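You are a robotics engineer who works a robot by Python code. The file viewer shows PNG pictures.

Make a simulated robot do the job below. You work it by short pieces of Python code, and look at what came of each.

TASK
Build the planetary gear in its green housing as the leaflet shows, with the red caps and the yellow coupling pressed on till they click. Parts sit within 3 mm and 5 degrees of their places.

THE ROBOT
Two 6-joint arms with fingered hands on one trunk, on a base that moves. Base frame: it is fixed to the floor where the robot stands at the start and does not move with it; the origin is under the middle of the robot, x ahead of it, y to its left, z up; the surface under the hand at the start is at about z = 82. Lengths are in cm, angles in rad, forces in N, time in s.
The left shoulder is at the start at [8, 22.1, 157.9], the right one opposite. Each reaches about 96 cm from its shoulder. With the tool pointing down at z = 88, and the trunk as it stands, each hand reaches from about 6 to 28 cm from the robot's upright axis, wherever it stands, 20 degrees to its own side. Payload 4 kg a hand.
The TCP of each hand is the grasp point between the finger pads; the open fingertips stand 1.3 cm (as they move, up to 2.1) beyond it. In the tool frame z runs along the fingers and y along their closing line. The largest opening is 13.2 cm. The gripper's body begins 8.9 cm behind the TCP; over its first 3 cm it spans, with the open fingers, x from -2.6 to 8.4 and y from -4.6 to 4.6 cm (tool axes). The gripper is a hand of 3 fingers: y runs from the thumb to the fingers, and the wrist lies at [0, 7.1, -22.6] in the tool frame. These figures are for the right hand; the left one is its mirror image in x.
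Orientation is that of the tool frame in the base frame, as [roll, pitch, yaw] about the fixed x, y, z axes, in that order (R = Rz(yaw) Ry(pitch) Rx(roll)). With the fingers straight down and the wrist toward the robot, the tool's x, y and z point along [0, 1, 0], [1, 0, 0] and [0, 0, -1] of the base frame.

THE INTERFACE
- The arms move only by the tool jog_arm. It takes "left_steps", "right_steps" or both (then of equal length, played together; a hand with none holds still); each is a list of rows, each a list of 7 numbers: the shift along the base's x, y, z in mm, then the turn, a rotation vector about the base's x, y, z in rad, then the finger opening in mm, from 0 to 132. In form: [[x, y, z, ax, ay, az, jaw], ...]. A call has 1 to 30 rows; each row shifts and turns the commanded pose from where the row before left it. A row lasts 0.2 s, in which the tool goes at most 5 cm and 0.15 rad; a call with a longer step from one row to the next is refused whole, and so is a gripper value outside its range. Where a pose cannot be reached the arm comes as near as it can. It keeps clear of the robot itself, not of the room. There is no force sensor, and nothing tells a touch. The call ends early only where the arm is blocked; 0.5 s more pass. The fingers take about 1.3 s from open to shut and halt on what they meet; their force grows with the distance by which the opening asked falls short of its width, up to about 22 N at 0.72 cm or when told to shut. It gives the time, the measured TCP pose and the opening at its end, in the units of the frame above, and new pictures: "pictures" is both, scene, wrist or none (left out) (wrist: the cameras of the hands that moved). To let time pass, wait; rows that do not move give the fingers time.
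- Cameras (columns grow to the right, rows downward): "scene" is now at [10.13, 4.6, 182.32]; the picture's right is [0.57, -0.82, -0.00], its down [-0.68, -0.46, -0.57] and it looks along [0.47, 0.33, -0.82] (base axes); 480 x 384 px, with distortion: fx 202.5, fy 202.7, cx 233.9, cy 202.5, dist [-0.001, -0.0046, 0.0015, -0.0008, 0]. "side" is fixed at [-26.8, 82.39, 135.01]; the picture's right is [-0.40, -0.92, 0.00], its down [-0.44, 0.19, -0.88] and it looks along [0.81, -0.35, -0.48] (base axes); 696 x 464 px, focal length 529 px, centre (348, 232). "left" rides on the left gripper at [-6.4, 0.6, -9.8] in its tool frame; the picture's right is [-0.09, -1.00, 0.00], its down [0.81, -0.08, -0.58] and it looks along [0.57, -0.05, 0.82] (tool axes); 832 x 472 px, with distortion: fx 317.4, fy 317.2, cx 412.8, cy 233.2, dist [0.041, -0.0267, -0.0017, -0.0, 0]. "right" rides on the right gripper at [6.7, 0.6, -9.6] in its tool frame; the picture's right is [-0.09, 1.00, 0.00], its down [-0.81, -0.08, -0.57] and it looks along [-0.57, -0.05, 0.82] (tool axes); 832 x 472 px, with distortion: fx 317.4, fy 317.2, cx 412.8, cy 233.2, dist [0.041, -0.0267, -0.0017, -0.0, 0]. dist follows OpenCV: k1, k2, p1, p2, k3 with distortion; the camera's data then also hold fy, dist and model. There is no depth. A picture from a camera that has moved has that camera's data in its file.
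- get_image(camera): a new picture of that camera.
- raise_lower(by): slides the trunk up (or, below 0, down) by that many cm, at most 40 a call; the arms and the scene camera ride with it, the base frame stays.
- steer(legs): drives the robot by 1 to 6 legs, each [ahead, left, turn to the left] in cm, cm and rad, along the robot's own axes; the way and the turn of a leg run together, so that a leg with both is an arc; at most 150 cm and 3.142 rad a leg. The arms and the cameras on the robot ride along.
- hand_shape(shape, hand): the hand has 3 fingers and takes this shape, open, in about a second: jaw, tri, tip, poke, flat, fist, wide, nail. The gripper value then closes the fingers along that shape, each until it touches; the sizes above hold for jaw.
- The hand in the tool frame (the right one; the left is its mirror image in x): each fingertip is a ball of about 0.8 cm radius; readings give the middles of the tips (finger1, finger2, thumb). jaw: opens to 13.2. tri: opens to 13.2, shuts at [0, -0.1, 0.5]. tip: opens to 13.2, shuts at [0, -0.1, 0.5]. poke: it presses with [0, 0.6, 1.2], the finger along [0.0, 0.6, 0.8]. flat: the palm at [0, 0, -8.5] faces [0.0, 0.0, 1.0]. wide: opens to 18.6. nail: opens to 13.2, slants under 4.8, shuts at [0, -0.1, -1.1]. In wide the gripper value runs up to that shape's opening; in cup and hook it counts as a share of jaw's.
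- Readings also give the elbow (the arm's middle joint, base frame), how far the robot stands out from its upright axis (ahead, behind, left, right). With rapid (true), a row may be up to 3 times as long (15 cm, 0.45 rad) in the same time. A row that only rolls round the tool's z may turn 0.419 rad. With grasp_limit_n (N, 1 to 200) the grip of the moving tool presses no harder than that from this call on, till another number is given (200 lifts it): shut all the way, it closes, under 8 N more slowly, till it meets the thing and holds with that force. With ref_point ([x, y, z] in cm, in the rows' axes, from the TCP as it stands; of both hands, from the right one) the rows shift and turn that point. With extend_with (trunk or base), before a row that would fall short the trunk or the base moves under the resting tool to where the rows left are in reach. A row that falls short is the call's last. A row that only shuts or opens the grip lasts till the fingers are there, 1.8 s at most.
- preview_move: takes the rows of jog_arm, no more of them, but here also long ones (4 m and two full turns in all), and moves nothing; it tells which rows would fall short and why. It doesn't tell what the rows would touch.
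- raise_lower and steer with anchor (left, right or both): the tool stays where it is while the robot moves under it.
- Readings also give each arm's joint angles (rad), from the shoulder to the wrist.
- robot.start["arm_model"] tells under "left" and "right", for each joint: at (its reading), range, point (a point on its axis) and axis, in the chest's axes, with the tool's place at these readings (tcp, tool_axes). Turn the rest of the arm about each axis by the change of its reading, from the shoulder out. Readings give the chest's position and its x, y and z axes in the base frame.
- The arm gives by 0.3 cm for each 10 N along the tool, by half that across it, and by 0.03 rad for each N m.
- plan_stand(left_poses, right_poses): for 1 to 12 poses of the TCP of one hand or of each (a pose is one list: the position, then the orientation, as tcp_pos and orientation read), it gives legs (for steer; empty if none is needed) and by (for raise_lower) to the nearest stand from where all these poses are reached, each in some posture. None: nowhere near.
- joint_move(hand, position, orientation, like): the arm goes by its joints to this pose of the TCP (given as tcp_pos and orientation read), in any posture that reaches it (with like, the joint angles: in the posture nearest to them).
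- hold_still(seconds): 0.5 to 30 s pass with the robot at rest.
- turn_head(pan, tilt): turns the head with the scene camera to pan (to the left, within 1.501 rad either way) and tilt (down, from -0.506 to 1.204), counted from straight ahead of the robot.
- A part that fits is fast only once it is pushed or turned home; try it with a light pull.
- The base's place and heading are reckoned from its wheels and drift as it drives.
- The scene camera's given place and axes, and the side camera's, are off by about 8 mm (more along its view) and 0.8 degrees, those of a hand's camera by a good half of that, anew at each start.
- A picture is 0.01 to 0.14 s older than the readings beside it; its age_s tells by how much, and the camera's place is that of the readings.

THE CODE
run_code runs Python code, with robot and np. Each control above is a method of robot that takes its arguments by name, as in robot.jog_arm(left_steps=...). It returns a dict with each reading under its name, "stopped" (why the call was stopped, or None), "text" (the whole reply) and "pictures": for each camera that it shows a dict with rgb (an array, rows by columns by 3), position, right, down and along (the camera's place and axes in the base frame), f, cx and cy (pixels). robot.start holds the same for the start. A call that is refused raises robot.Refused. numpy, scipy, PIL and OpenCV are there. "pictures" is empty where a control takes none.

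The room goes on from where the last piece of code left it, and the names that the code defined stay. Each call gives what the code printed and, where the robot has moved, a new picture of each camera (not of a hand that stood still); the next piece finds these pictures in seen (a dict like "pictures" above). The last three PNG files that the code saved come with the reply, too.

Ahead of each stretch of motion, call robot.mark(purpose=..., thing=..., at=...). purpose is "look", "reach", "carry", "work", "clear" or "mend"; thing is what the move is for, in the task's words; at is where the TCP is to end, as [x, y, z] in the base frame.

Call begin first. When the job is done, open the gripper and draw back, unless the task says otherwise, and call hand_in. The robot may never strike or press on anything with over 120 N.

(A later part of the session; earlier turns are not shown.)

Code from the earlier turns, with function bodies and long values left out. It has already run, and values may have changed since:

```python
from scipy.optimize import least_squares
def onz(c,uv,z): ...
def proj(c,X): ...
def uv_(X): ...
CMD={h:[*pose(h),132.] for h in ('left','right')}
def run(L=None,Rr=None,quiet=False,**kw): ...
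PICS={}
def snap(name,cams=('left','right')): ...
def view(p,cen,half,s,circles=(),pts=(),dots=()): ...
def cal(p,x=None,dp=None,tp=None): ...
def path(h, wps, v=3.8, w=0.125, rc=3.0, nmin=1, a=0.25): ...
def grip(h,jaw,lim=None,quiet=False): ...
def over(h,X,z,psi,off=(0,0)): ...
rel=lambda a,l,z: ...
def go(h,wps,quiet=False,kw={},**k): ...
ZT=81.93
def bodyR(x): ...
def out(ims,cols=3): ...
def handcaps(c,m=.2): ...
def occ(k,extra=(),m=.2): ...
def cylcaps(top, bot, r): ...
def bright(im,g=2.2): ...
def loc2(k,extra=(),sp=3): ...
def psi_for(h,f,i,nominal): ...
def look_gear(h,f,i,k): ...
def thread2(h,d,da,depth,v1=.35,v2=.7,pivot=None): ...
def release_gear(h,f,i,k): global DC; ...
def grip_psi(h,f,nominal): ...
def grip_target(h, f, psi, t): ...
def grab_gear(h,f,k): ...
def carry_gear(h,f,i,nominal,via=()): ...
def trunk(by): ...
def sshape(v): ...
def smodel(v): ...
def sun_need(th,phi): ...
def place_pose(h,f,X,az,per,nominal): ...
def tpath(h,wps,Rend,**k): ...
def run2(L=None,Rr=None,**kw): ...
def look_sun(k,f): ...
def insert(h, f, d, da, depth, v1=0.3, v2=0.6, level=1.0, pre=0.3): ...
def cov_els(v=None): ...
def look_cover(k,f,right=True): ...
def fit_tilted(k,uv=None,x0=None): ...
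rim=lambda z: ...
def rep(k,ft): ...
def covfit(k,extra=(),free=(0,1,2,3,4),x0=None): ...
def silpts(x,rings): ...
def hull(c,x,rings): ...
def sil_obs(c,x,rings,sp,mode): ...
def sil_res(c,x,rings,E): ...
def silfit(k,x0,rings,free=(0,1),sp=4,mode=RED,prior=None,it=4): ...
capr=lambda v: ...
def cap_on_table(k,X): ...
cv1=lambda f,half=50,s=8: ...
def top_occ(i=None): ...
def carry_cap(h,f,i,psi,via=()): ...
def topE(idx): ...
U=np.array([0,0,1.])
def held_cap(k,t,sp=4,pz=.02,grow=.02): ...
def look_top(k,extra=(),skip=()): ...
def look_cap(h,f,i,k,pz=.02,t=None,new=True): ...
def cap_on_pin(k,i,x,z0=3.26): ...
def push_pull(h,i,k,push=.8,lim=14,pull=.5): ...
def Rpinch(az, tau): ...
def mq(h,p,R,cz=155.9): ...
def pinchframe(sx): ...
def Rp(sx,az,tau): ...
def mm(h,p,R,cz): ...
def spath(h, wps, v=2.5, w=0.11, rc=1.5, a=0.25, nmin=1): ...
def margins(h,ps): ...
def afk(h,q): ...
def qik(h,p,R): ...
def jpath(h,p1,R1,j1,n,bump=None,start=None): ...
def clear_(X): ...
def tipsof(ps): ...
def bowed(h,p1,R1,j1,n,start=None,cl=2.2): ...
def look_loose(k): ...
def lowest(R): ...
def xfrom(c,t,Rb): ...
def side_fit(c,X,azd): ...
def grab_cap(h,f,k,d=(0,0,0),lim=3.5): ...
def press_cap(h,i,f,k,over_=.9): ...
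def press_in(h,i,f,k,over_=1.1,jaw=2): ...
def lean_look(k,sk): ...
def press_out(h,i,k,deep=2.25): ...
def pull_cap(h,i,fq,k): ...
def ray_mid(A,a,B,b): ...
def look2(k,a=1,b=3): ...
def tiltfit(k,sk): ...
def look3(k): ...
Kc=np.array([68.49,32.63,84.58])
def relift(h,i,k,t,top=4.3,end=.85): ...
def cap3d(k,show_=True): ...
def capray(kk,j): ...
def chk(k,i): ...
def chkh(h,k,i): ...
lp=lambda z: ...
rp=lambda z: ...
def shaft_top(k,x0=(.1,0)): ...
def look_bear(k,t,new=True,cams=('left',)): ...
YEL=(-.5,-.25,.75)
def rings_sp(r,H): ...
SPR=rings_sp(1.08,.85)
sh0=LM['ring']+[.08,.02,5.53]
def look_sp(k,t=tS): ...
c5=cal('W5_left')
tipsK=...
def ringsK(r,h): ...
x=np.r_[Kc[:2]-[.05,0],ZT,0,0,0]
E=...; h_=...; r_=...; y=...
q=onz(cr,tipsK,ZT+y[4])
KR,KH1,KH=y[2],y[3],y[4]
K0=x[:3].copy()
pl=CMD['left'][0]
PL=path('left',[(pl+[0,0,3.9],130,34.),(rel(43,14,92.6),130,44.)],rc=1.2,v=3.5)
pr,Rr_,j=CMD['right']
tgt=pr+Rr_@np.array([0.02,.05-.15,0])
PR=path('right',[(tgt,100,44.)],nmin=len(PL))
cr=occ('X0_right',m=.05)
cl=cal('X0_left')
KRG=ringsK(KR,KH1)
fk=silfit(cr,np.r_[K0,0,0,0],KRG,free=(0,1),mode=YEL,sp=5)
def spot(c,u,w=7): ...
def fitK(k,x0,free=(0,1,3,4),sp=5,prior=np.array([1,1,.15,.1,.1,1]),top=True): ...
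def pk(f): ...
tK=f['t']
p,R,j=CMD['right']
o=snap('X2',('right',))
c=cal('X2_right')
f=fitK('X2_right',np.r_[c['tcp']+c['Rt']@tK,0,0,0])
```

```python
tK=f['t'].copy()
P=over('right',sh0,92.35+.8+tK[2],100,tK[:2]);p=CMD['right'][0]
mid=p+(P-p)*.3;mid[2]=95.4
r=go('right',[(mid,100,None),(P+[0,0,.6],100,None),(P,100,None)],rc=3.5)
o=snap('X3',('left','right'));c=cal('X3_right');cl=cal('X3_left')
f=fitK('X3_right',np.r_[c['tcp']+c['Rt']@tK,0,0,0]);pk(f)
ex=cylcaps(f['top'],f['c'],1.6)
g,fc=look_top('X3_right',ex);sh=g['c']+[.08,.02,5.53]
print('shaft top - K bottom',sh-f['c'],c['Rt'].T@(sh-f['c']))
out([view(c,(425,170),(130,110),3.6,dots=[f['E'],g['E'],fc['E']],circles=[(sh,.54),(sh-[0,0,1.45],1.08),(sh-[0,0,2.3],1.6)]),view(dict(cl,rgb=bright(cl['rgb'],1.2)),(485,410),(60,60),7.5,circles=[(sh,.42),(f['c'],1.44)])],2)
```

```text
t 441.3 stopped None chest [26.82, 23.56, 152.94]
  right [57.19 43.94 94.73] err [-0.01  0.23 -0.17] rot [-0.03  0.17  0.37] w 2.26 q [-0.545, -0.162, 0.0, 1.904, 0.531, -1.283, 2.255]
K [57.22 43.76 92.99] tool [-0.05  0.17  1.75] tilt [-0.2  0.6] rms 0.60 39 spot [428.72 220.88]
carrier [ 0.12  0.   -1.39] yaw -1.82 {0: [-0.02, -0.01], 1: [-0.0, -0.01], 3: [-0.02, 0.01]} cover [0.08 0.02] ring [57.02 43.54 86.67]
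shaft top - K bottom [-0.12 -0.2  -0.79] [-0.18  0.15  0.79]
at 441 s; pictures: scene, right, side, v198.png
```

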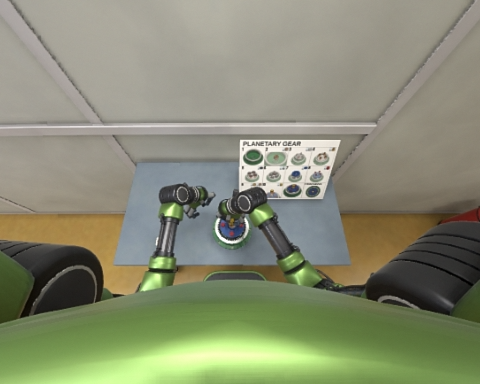

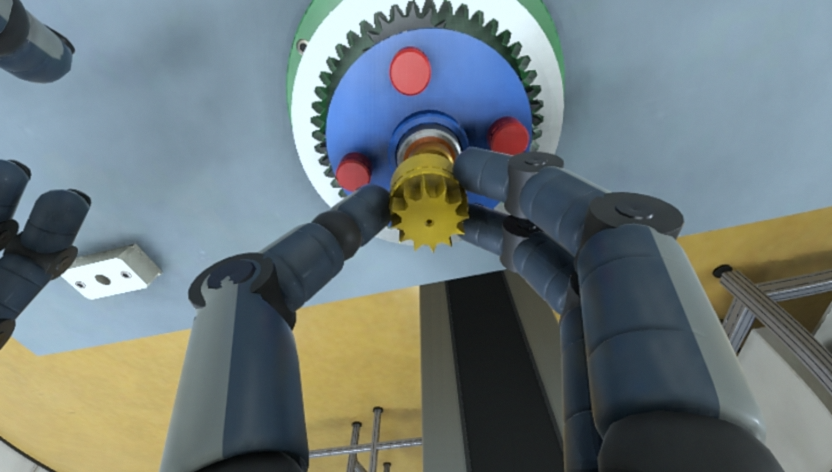

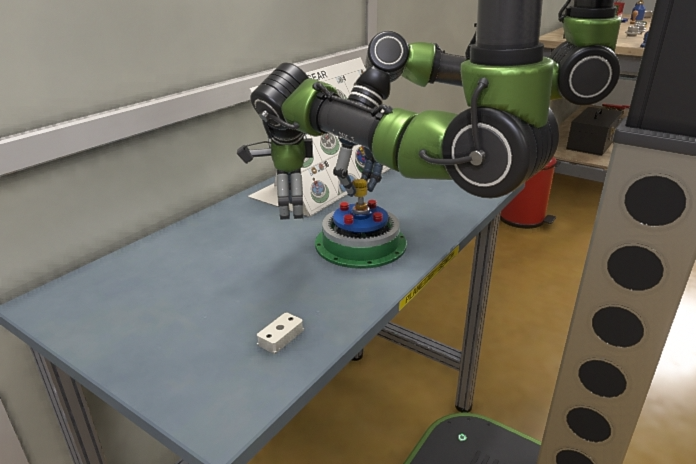

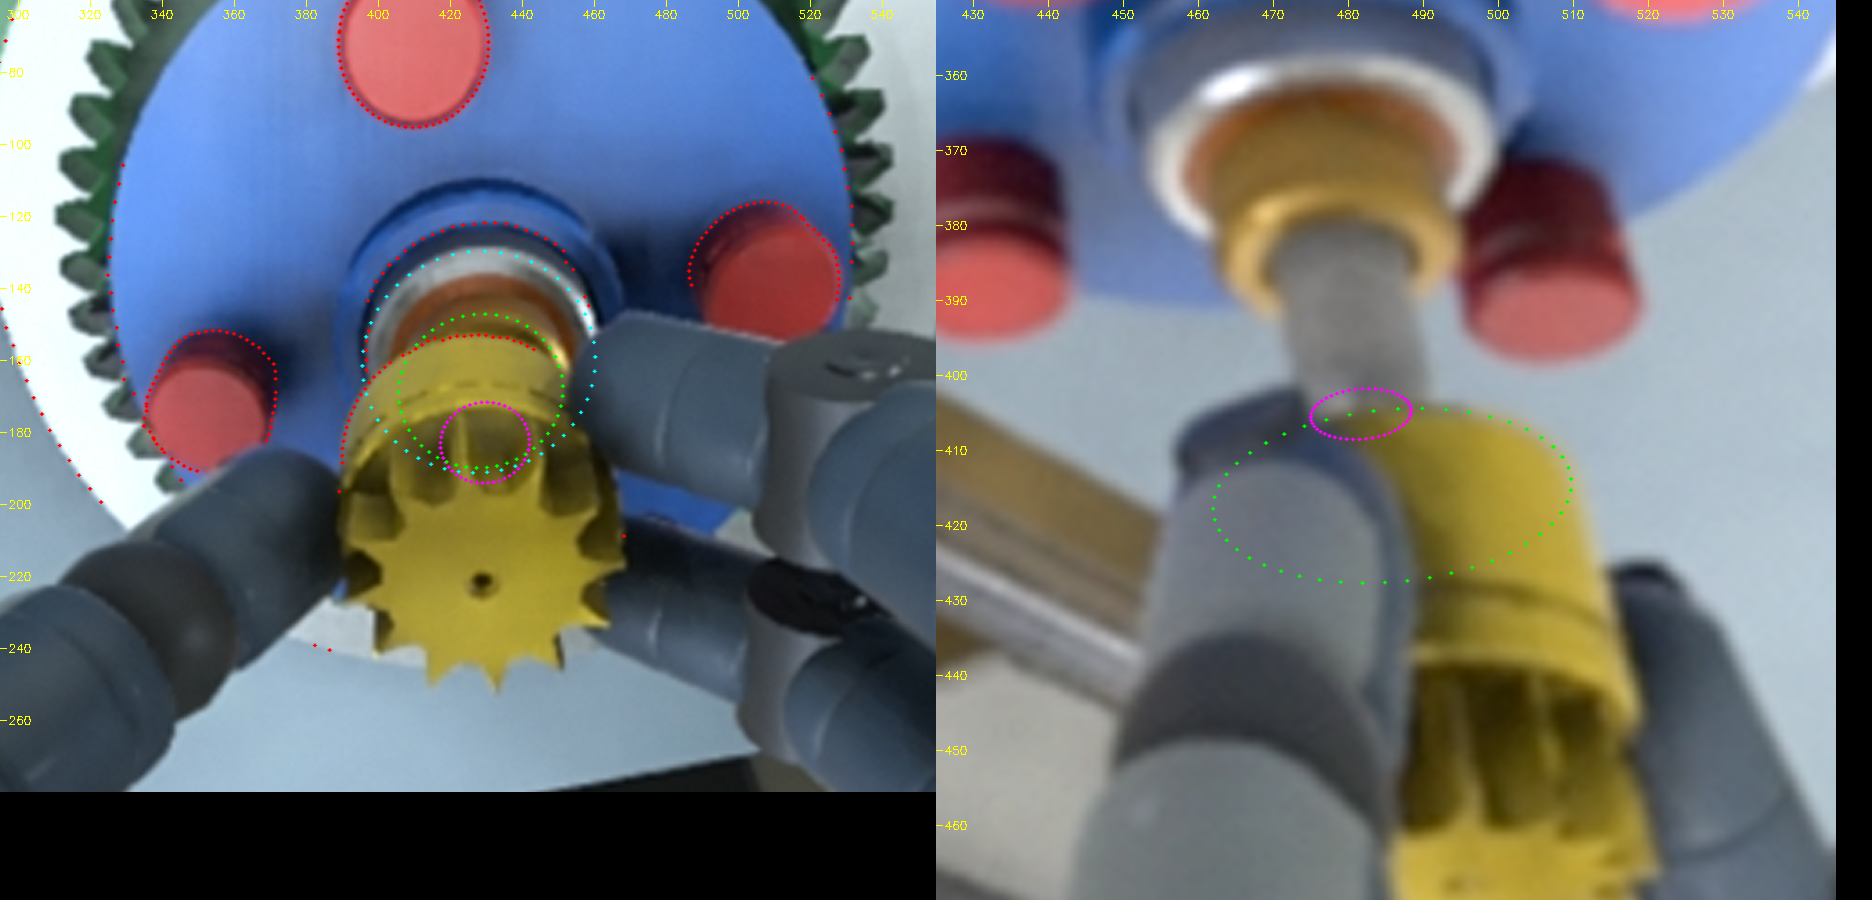

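```python
cl0=cal('X0_left');cl=cal('X3_left')
SHR=[(.54,-1.3),(.54,-.35),(.42,0)]
fsh=silfit(dict(cl0,caps=[]),np.r_[sh,0,0,0],SHR,free=(0,1,2),mode=None,sp=3,prior=np.array([.3,.3,.3,1,1,1]))
v=sh-cl['position'];n=np.array([-v[1],v[0],0]);n/=np.linalg.norm(n)
print('n',n,'shaft (left cam) - sh',fsh['c']-sh,(fsh['c']-sh)@n,fsh['rms'],len(fsh['E']))
E,N=sil_obs(dict(cl,caps=[]),f['x'],KRG,4,YEL);E=E[(E[:,0]>491)&(E[:,1]<444)&((E[:,1]<424)|(E[:,1]>436))]
y=least_squares(lambda y:sil_res(cl,f['x']+np.r_[n*y[0]+U*y[1],0,0,0],KRG,E),[0,0],loss='soft_l1',f_scale=.4,x_scale=.1).x;print('K (left cam) lateral, up',y)
print('lateral shaft-K: right cam',(sh-f['c'])@n,'left cam',(fsh['c']-f['c'])@n-y[0],cl['position']-cl0['position'])
out([view(dict(cl0,rgb=bright(cl0['rgb'],1.2)),(485,400),(40,40),10,dots=[fsh['E']],circles=[(fsh['c'],.42)]),view(dict(cl,rgb=bright(cl['rgb'],1.2)),(490,415),(40,40),10,dots=[E],circles=[(f['c']+n*y[0]+U*y[1],1.44)])],2)
```

```text
n [ 1.   -0.01  0.  ] shaft (left cam) - sh [0.07 3.01 1.53] 0.039983282318803305 0.8483039634972022 37
K (left cam) lateral, up [-0.04  0.  ]
lateral shaft-K: right cam -0.11469819639971675 left cam -0.03613734961009498 [ 0.01 -0.03  0.03]
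at 441 s; pictures: v199.png
```

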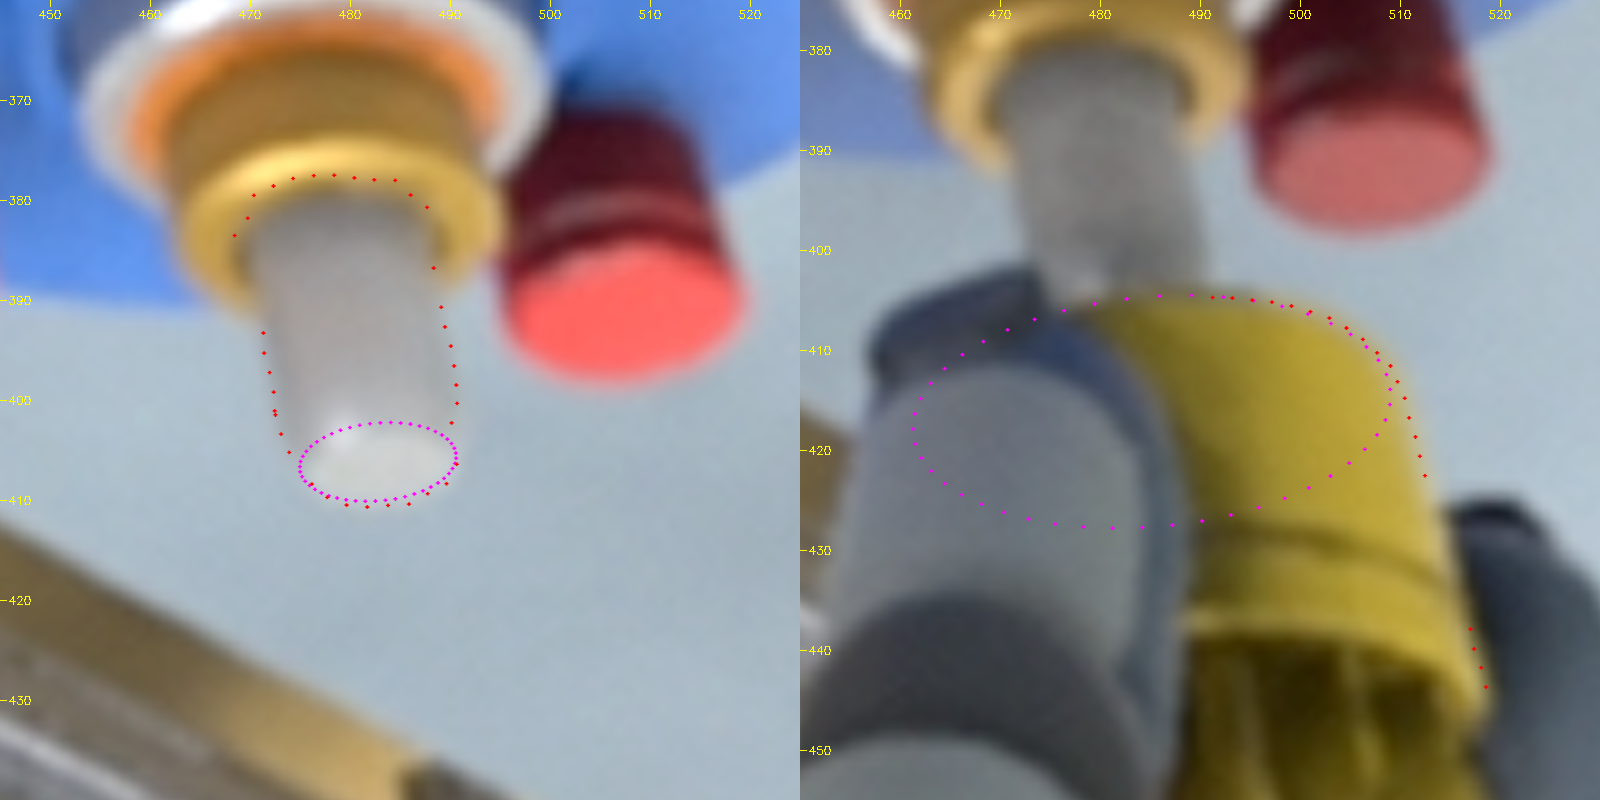

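```python
def lookK(k,new=True,t=None,free=(0,1,3,4)):
    if new: snap(k,('left','right'))
    c=cal(k+'_right');cl=cal(k+'_left');t=tK if t is None else t
    f=fitK(k+'_right',np.r_[c['tcp']+c['Rt']@t,0,0,0],free=free);pk(f)
    g,fc=look_top(k+'_right',cylcaps(f['top'],f['c'],1.6));sh=g['c']+[.1,.01,5.53]
    print('shaft top - K bottom',sh-f['c'],c['Rt'].T@(sh-f['c']),'tips',PICS[k+'_right']['tips'].tolist())
    return f,g,sh,[view(c,(425,190),(100,90),4.5,dots=[f['E']]),view(dict(cl,rgb=bright(cl['rgb'],1.2)),(485,400),(55,55),7.5)]
p,R,j=CMD['right'];d=np.array([-.07,-.19,0])
r=run(Rr=[(p+d*s+[0,0,z],R,0.) for s,z in ((.8,-.15),(1,-.35),(1,-.6),(1,-.85),(1,-1.1),(1,-1.4))])
f,g,sh,ims=lookK('X4');out(ims,2)
```

```text
t 442.7 stopped None chest [26.82, 23.54, 152.95]
  right [57.1  43.74 93.53] err [-0.03  0.22  0.03] rot [-0.12  0.2   0.32] w 2.24 q [-0.545, -0.171, 0.0, 1.88, 0.536, -1.251, 2.236]
K [57.2  43.5  91.84] tool [0.01 0.19 1.75] tilt [ 0.8 -3.6] rms 0.57 52 spot [428.8  223.99]
carrier [ 0.11  0.01 -1.39] yaw -1.82 {0: [-0.01, -0.01], 1: [-0.0, -0.01], 3: [-0.02, 0.01]} cover [0.08 0.02] ring [57.06 43.52 86.65]
shaft top - K bottom [-0.04  0.03  0.35] [-0.03 -0.04 -0.35] tips [[1.21, 1.99, 0.54], [-1.19, 1.95, 0.48], [-0.01, -1.97, 0.29]]
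at 443 s; pictures: scene, right, side, v200.png
```

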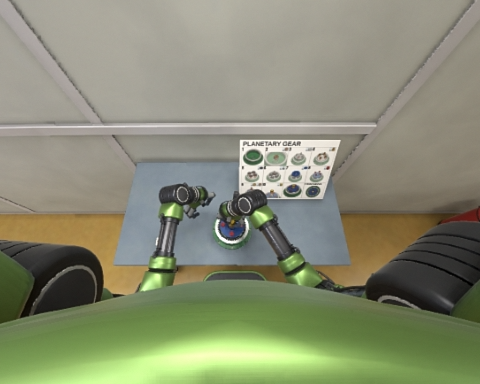

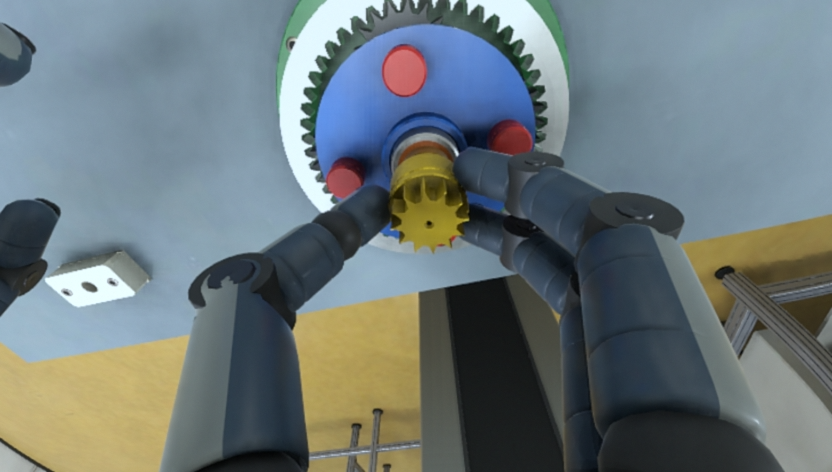

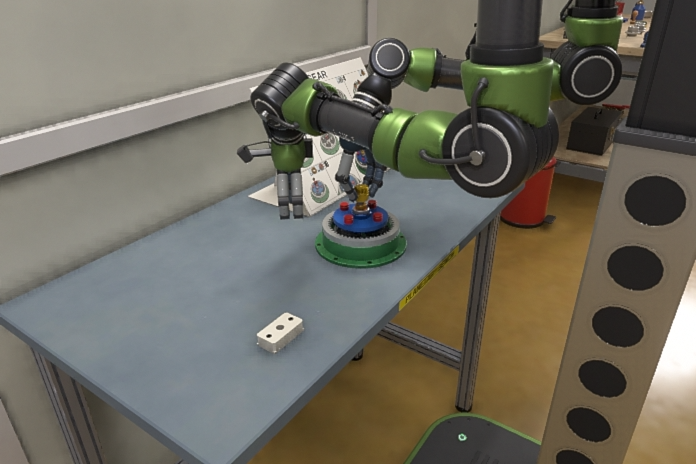

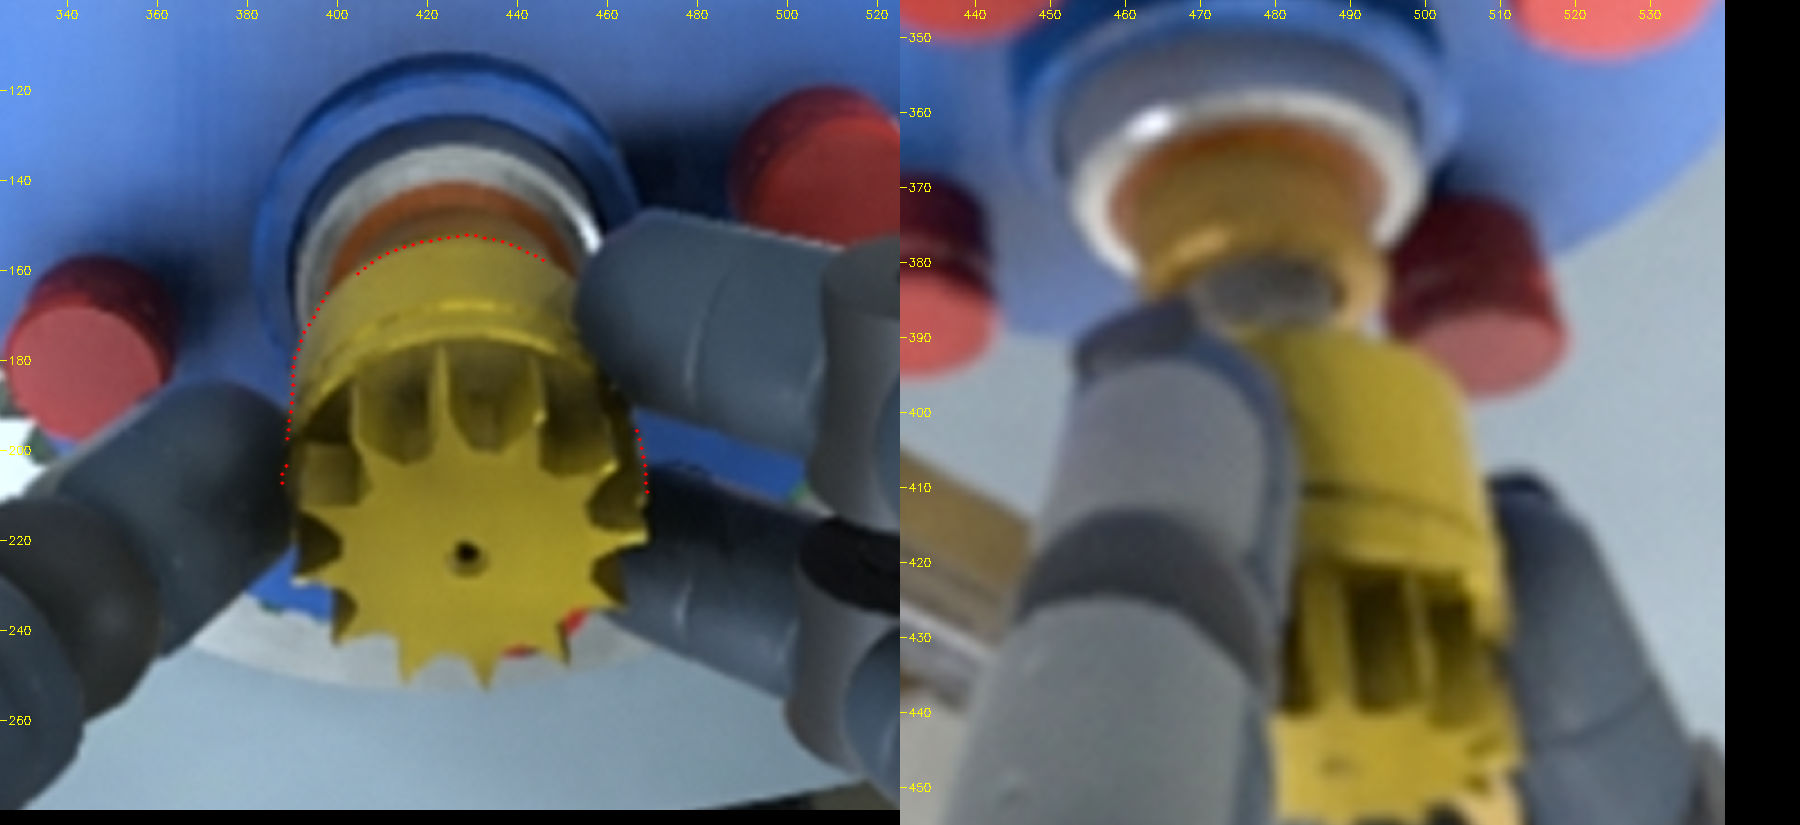

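```python
def sideK(k,x0,box=None,spot_=True):
    cl=cal(k+'_left');x=np.array(x0,float);ax=np.cross(U,n)
    def mk(y): return x0+np.r_[n*y[0]+U*y[1],(ax*y[2])[:2],0]
    y=np.zeros(3)
    for i in range(3):
        x=mk(y);E,N=sil_obs(dict(cl,caps=[]),x,KRG,3 if i==0 else 2,YEL);u0=proj(cl,x[:3]);u1=proj(cl,x[:3]+bodyR(x)@U*KH1)
        E=E[(E[:,0]>u0[0]+1)&(E[:,1]<u1[1]+2)]
        s=spot(cl,proj(cl,x[:3]+bodyR(x)@U*KH),4) if spot_ else None
        y=least_squares(lambda y:np.r_[sil_res(cl,mk(y),KRG,E),np.tile(proj(cl,mk(y)[:3]+bodyR(mk(y))@U*KH)-s,3) if spot_ else [],y[2]/.1*.3],y,loss='soft_l1',f_scale=.4,x_scale=.1).x
    x=mk(y);print(k,'side: bottom - shaft top',x[:3]-SHL,'tilt',np.degrees(x[3:5]).round(1),'spot',s,'rms %.2f'%np.median(abs(sil_res(cl,x,KRG,E))));return x,E
cl0=cal('X0_left');SHL=np.array([57.10,43.56,92.2])
y=least_squares(lambda y:proj(cl0,SHL+n*y[0]+U*y[1])-[482.5,407],[0,0]).x;SHL=SHL+n*y[0]+U*y[1];print(SHL)
x4,E=sideK('X4',np.r_[57.15,43.56,91.84,0,-.03,0])
x3,E3=sideK('X3',np.r_[57.2,43.76,92.99,0,0,0],spot_=False)
cl=cal('X4_left')
out([view(dict(cl,rgb=bright(cl['rgb'],1.2)),(485,410),(55,55),7.5,dots=[E],circles=[(x4[:3],1.44),(x4[:3]+bodyR(x4)@U*KH,1.35)])],1)
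```

```text
[57.13 43.56 92.33]
X4 side: bottom - shaft top [-0.04  0.   -0.38] tilt [ 0.  -0.8] spot [488.39 447.06] rms 0.21
X3 side: bottom - shaft top [0.03 0.2  0.67] tilt [0.  2.1] spot None rms 0.11
at 443 s; pictures: v201.png
```

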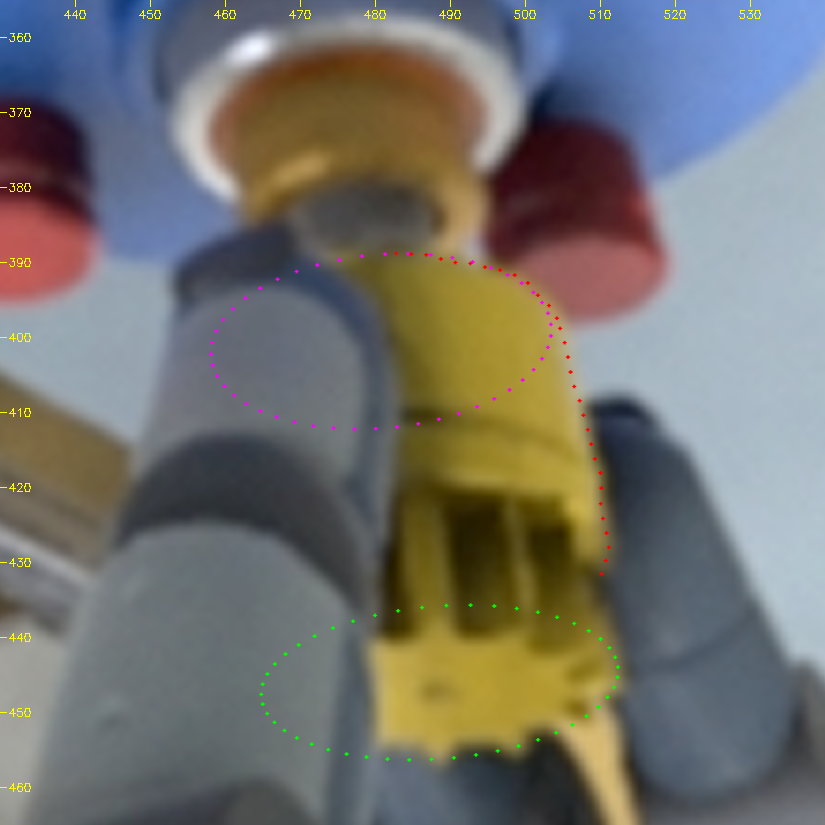

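```python
p,R,j=CMD['right'];d=np.array([.04,0,0])
r=run(Rr=[(p+d+[0,0,z],R,0.) for z in (-.15,-.35)])
f,g,sh,ims=lookK('X5');x5,E=sideK('X5',x4-[0,0,.15,0,0,0]);out(ims,2)
```

```text
t 443.5 stopped None chest [26.78, 23.55, 152.95]
  right [57.16 43.66 93.27] err [-0.01  0.14  0.12] rot [0.04 0.14 0.32] w 2.33 q [-0.541, -0.173, 0.0, 1.871, 0.539, -1.243, 2.229]
K [57.25 43.48 91.57] tool [-0.02  0.16  1.75] tilt [ 1.6 -2.8] rms 0.50 51 spot [429.15 224.19]
carrier [ 0.11  0.   -1.39] yaw -1.84 {0: [-0.01, -0.01], 1: [-0.01, -0.01], 3: [-0.02, 0.01]} cover [0.09 0.02] ring [57.13 43.51 86.71]
shaft top - K bottom [-0.01  0.04  0.67] [ 0.   -0.04 -0.67] tips [[1.21, 1.99, 0.54], [-1.19, 1.95, 0.48], [-0.01, -1.97, 0.29]]
X5 side: bottom - shaft top [-0.04  0.   -0.71] tilt [0. 1.] spot [488.98 440.63] rms 0.24
at 444 s; pictures: scene, right, side, v202.png
```

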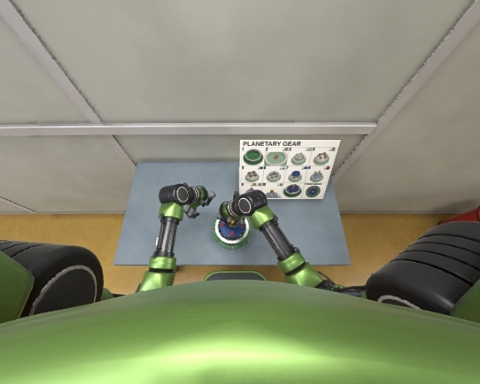

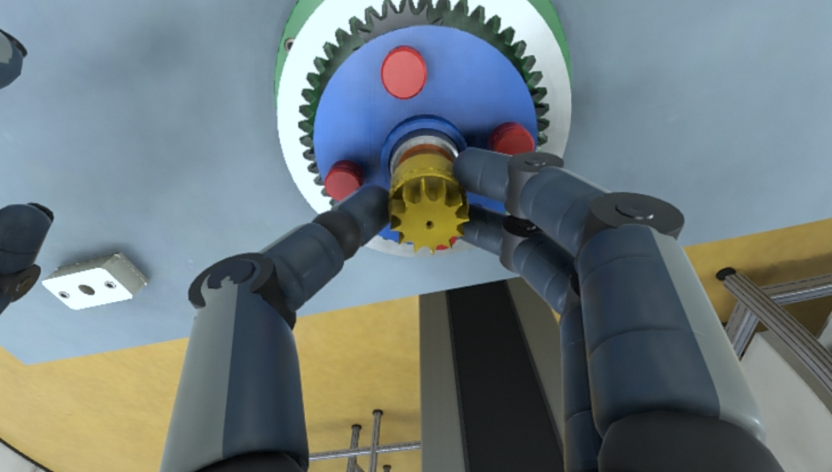

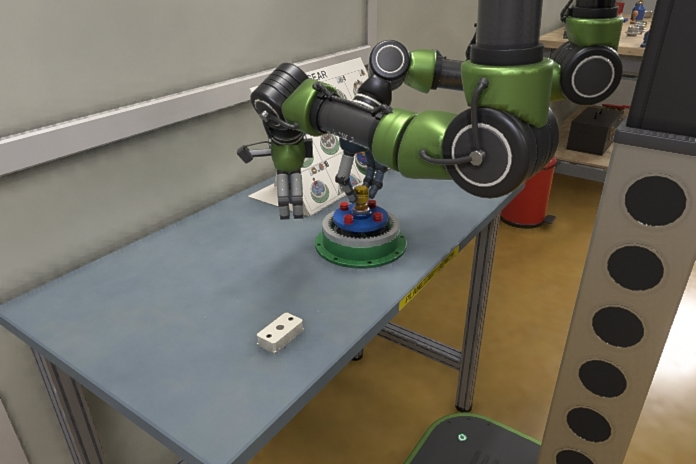

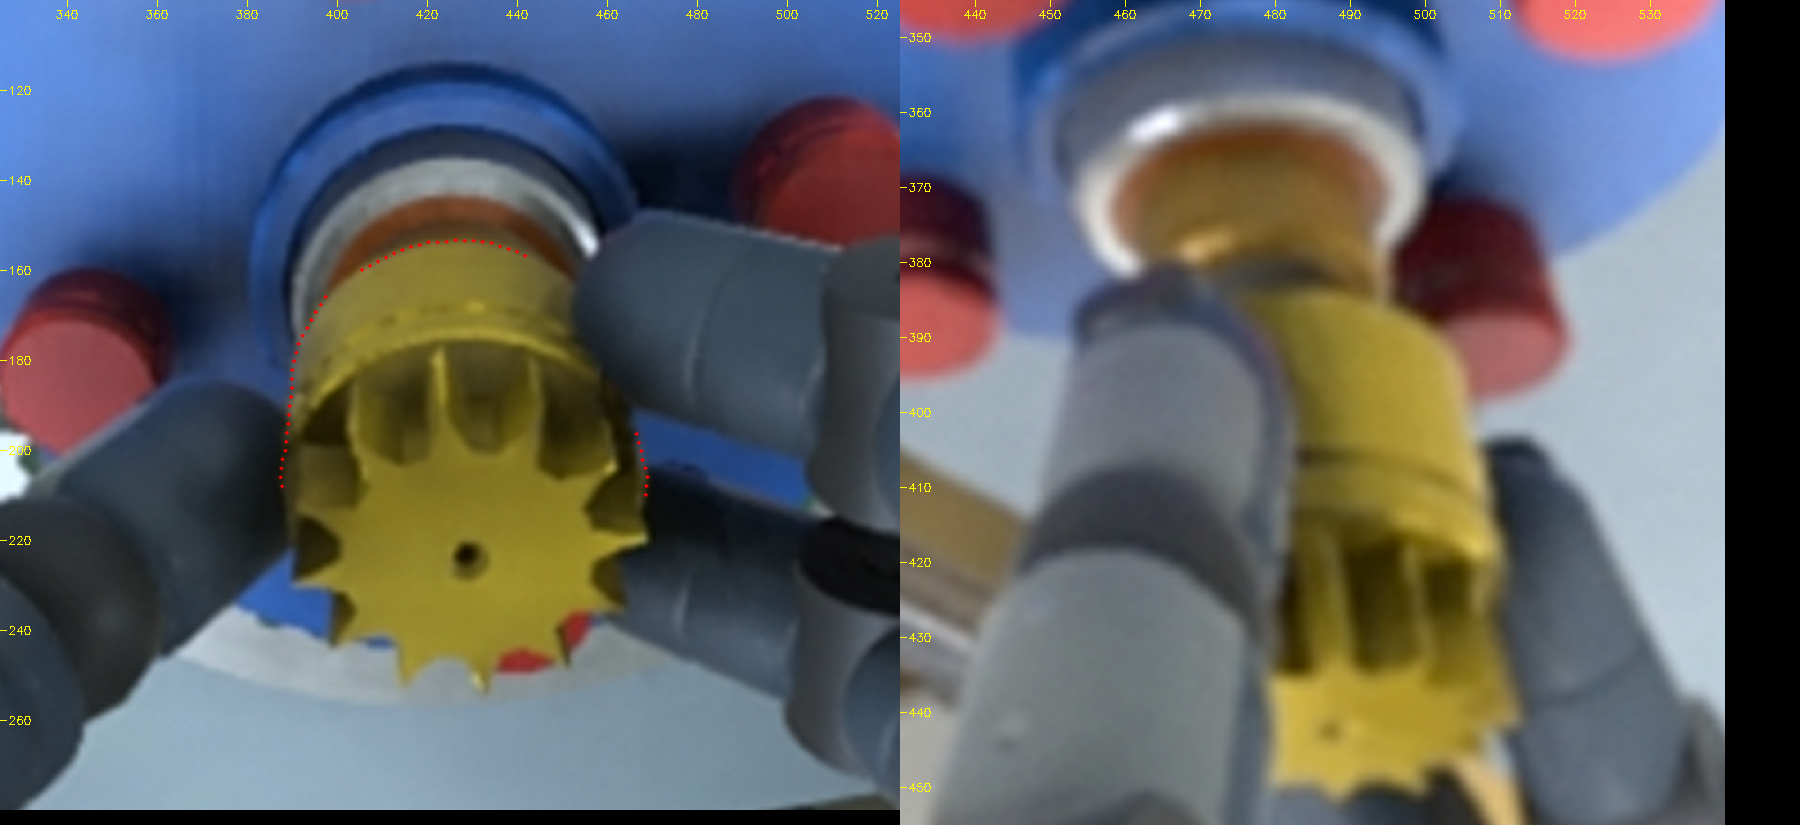

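```python
p,R,j=CMD['right'];d=np.array([0,.02,0])
r=run(Rr=[(p+d+[0,0,z],R,0.) for z in (-.2,-.4,-.6)])
f,g,sh,ims=lookK('X6');x6,E=sideK('X6',x5-[0,0,.45,0,0,0]);out(ims,2)
```

```text
t 444.5 stopped None chest [26.77, 23.5, 152.95]
  right [57.07 43.74 93.06] err [-0.1   0.2   0.51] rot [ 0.22 -0.16  0.37] w 2.35 q [-0.545, -0.171, 0.0, 1.857, 0.539, -1.232, 2.224]
K [57.16 43.61 91.28] tool [-0.07  0.18  1.75] tilt [ 2.5 -6.3] rms 0.36 48 spot [429.52 228.72]
carrier [ 0.1  -0.   -1.39] yaw -1.76 {0: [-0.01, -0.0], 1: [-0.01, -0.01], 3: [-0.02, 0.0]} cover [0.08 0.03] ring [57.13 43.65 86.83]
shaft top - K bottom [0.07 0.06 1.08] [ 0.09 -0.03 -1.08] tips [[1.21, 1.99, 0.54], [-1.19, 1.95, 0.48], [-0.01, -1.97, 0.29]]
X6 side: bottom - shaft top [-0.07  0.   -1.31] tilt [0. 3.] spot [487.29 427.46] rms 0.35
at 444 s; pictures: scene, right, side, v203.png
```

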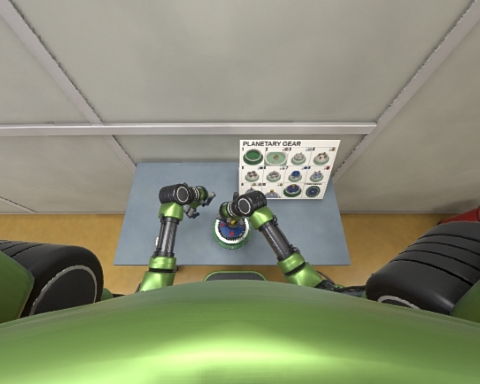

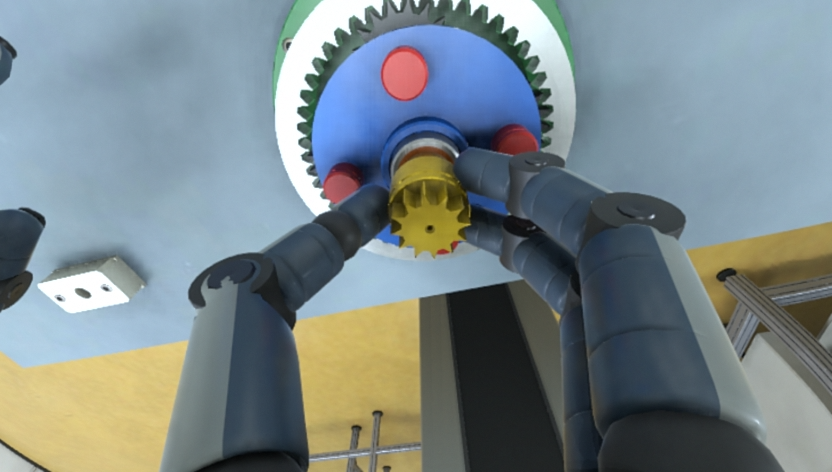

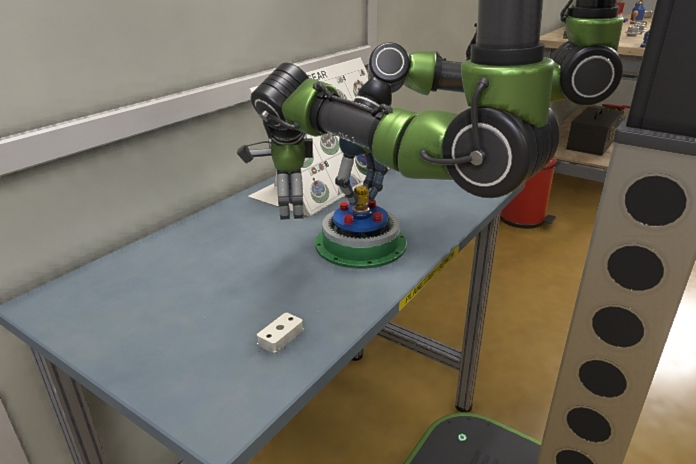

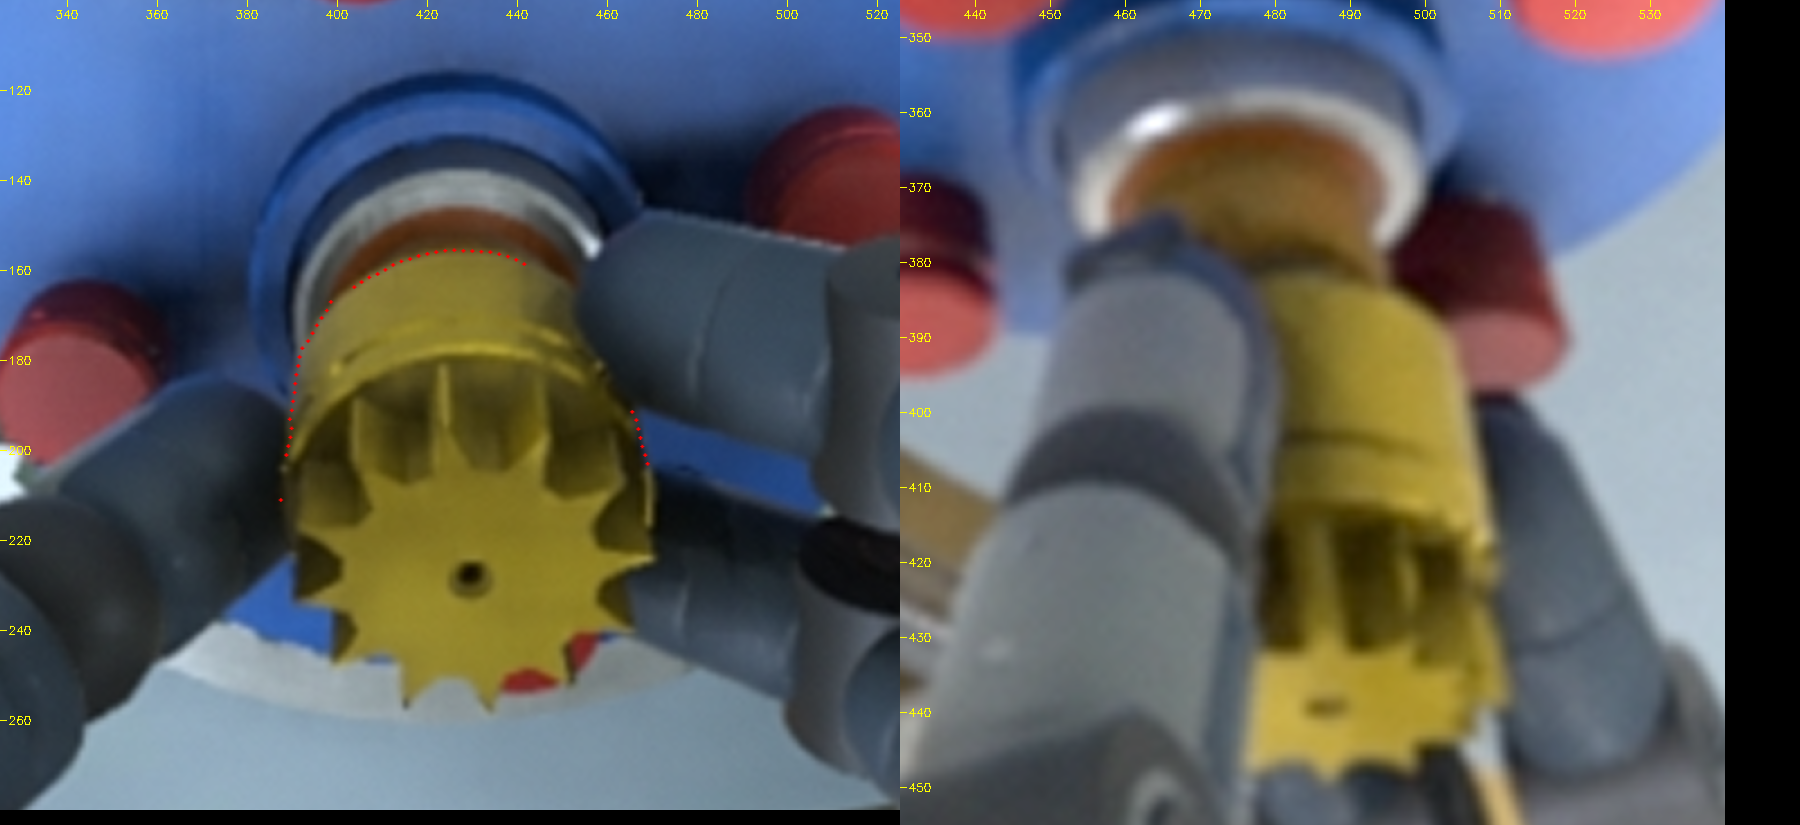

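```python
robot.mark(purpose='work',thing='yellow coupling',at=[58.8,39.5,95.0])
r=grip('right',64.,200)
p,R,j=CMD['right'];Y=R[:,1]
r=go('right',[(p+Y*.7+[0,0,3.9],100,64.),(p+Y*4.5+[0,0,3.65],100,64.)],rc=.9,v=2.)
o=snap('X7',('left','right'));c=cal('X7_right');cl=cal('X7_left')
print(o['right']['tips'])
out([view(c,(330,190),(100,90),4.5),view(dict(cl,rgb=bright(cl['rgb'],1.2)),(485,410),(60,60),7)],2)
```

```text
t 445.8 stopped None chest [26.82, 23.58, 152.94]
  right [57.01 43.62 92.46] err [-0.16  0.08 -0.09] rot [-0.01  0.12  0.32] w 6.33 q [-0.545, -0.173, 0.0, 1.848, 0.541, -1.223, 2.22]
  tips [[1.24, 3.94, 0.51], [-1.24, 3.95, 0.5], [0.04, -4.05, 0.4]]
t 447.4 stopped None chest [26.81, 23.56, 152.94]
  right [58.8  39.5  96.05] err [-0.01  0.15 -0.15] rot [-0.01  0.12  0.32] w 6.37 q [-0.424, -0.239, 0.0, 2.012, 0.574, -1.368, 2.168]
[[ 1.24  3.94  0.51]
 [-1.24  3.95  0.5 ]
 [ 0.04 -4.05  0.4 ]]
at 447 s; pictures: scene, right, side, v204.png
```

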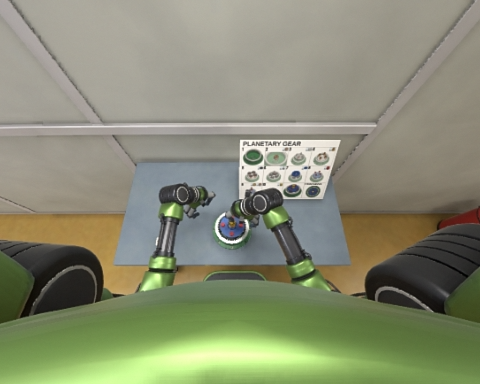

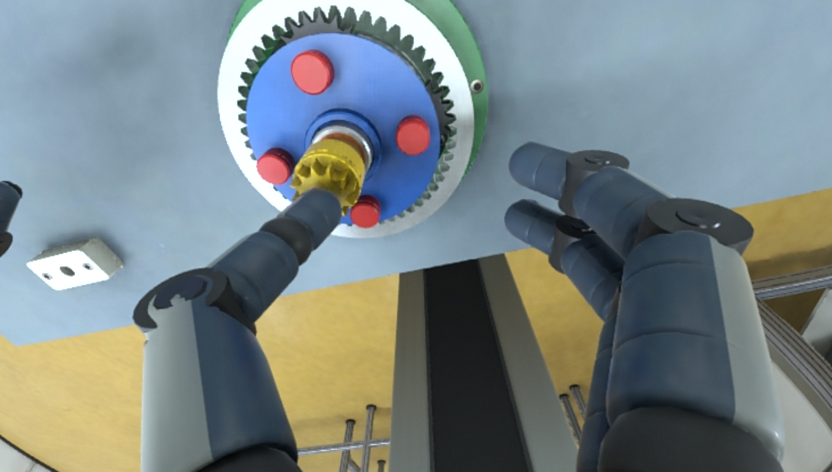

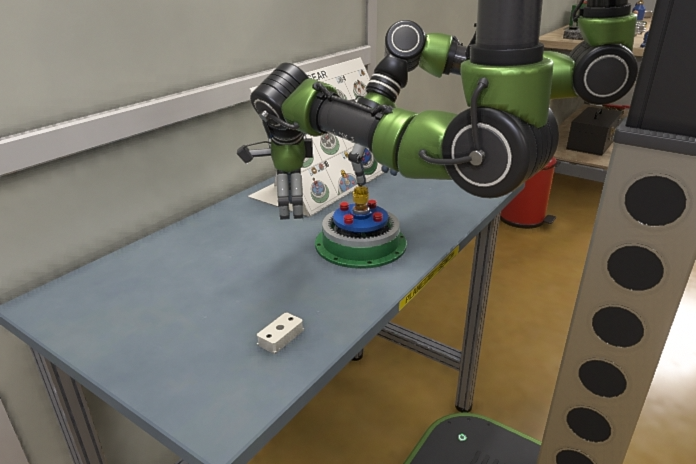

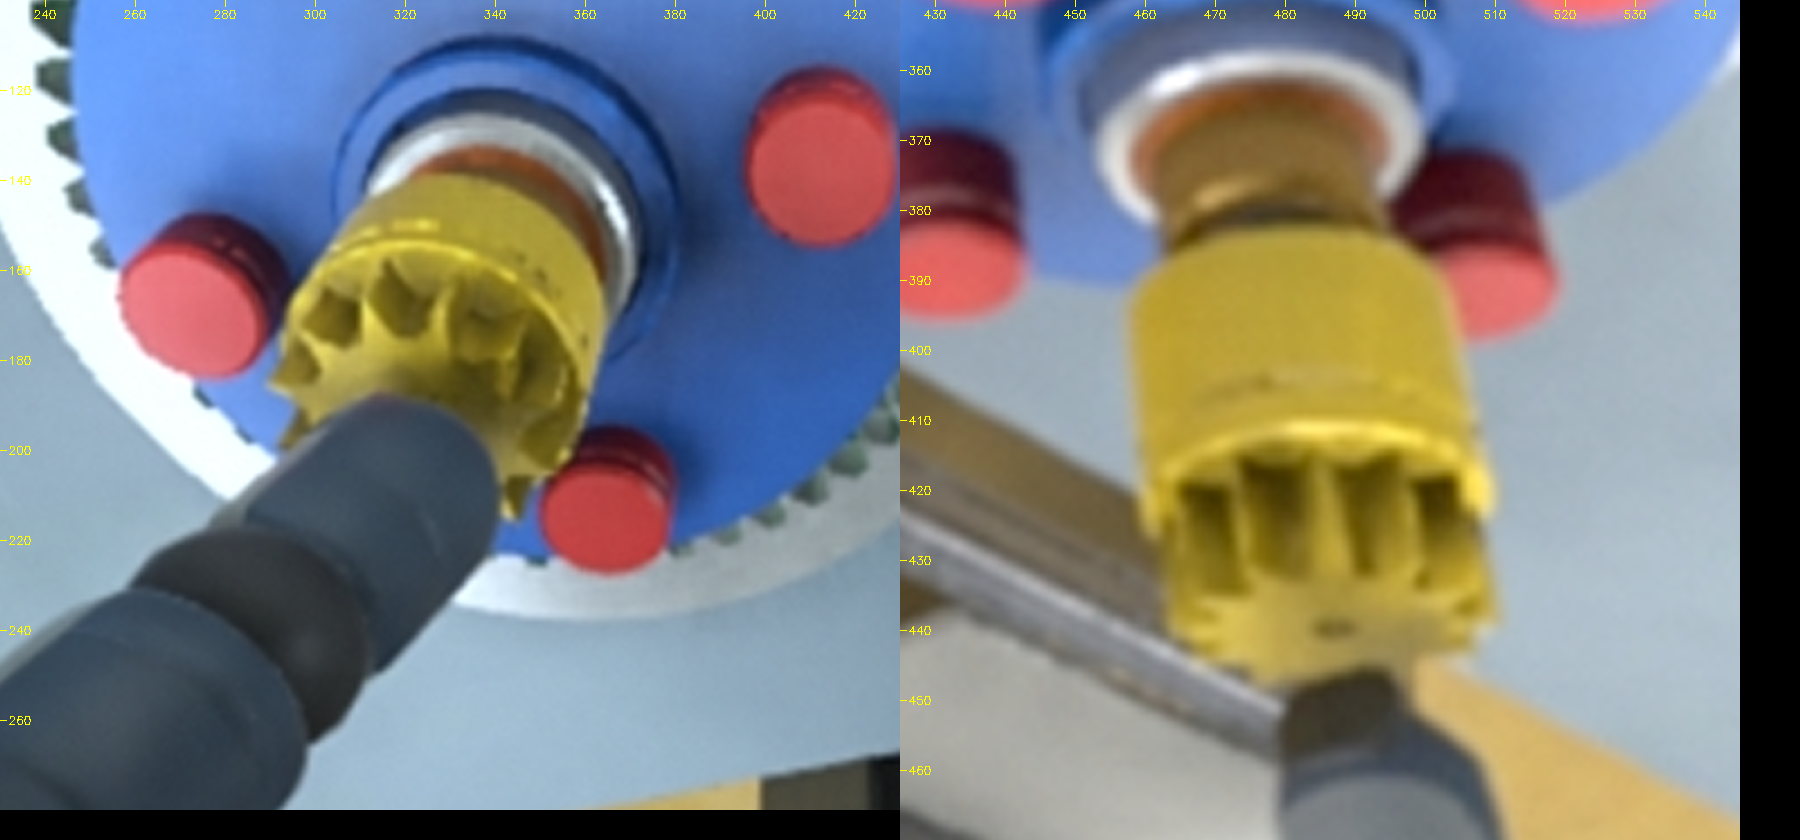

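```python
def sideK2(k,z0,sp=4,ims=None):
    cl=cal(k+'_left');x0=np.r_[SHL[:2],SHL[2]+z0,0,0,0];ax=np.cross(U,n)
    def mk(y): return x0+np.r_[n*y[0]+U*y[1],(ax*y[2])[:2],0]
    cc=dict(cl,caps=handcaps(cal(k+'_right'),.15));y=np.zeros(3)
    for i in range(4):
        x=mk(y);E,N=sil_obs(cc,x,KRG,sp if i<2 else 2,YEL if i<0 else None);u1=proj(cl,x[:3]+bodyR(x)@U*KH1)
        E=E[(E[:,1]<u1[1]-3)]
        y=least_squares(lambda y:np.r_[sil_res(cl,mk(y),KRG,E),y[2]/.1*.3],y,loss='soft_l1',f_scale=.4,x_scale=.1).x
    x=mk(y);s=spot(cl,proj(cl,x[:3]+bodyR(x)@U*KH),4)
    print(k,'side: bottom - shaft top',x[:3]-SHL,'tilt',np.degrees(x[3:5]).round(1),'spot',s,'rms %.2f'%np.median(abs(sil_res(cl,x,KRG,E))),len(E))
    return x,view(dict(cl,rgb=bright(cl['rgb'],1.2)),(483,400),(50,58),7,dots=[E])
x7,im=sideK2('X7',-.85)
c=cal('X7_right');g,fc=look_top('X7_right',cylcaps(x7[:3]+U*KH,x7[:3],1.7));sh=g['c']+[.1,.01,5.53]
fk=fitK('X7_right',np.r_[sh-[0,0,.85],0,0,0],free=(0,1),top=False);print('K top in tool',c['Rt'].T@(fk['top']-c['tcp']),fk['c']-sh,fk['rms'])
nail=c['tcp']+c['Rt']@np.array([0.04,-4.3,1.55])
cl=cal('X7_left');print(proj(cl,nail),proj(c,nail))
fsp=silfit(dict(cl0,caps=[]),np.r_[SHL-[0,0,2.3],0,0,0],SPR,free=(0,2),mode=YEL,sp=3);print('spacer bottom - shaft top',fsp['c']-SHL,fsp['rms'])
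out([im,view(c,(330,190),(60,58),7,dots=[fk['E']],pts=[nail,fk['top']],circles=[(fk['top'],1.35)]),view(dict(cl0,rgb=bright(cl0['rgb'],1.2)),(483,385),(40,40),9,circles=[(fsp['c'],1.05),(fsp['c']+[0,0,.85],1.02),(SHL,.42)])],3)
```

```text
X7 side: bottom - shaft top [ 0.08 -0.   -0.84] tilt [-0.  -2.7] spot [487.27 439.76] rms 0.41 55
carrier [ 0.11 -0.01 -1.39] yaw -1.84 {0: [-0.02, -0.01], 1: [0.0, -0.04], 2: [0.02, 0.02], 3: [-0.03, 0.03]} cover [ 0.07 -0.02] ring [57.12 43.53 86.67]
K top in tool [-0.1  -4.34  2.13] [-0.07 -0.03 -0.85] 0.37911686435527614
[492.02 446.35] [318.87 196.76]
spacer bottom - shaft top [-0.06  0.   -2.51] 1.163329008160976
at 447 s; pictures: v205.png
```

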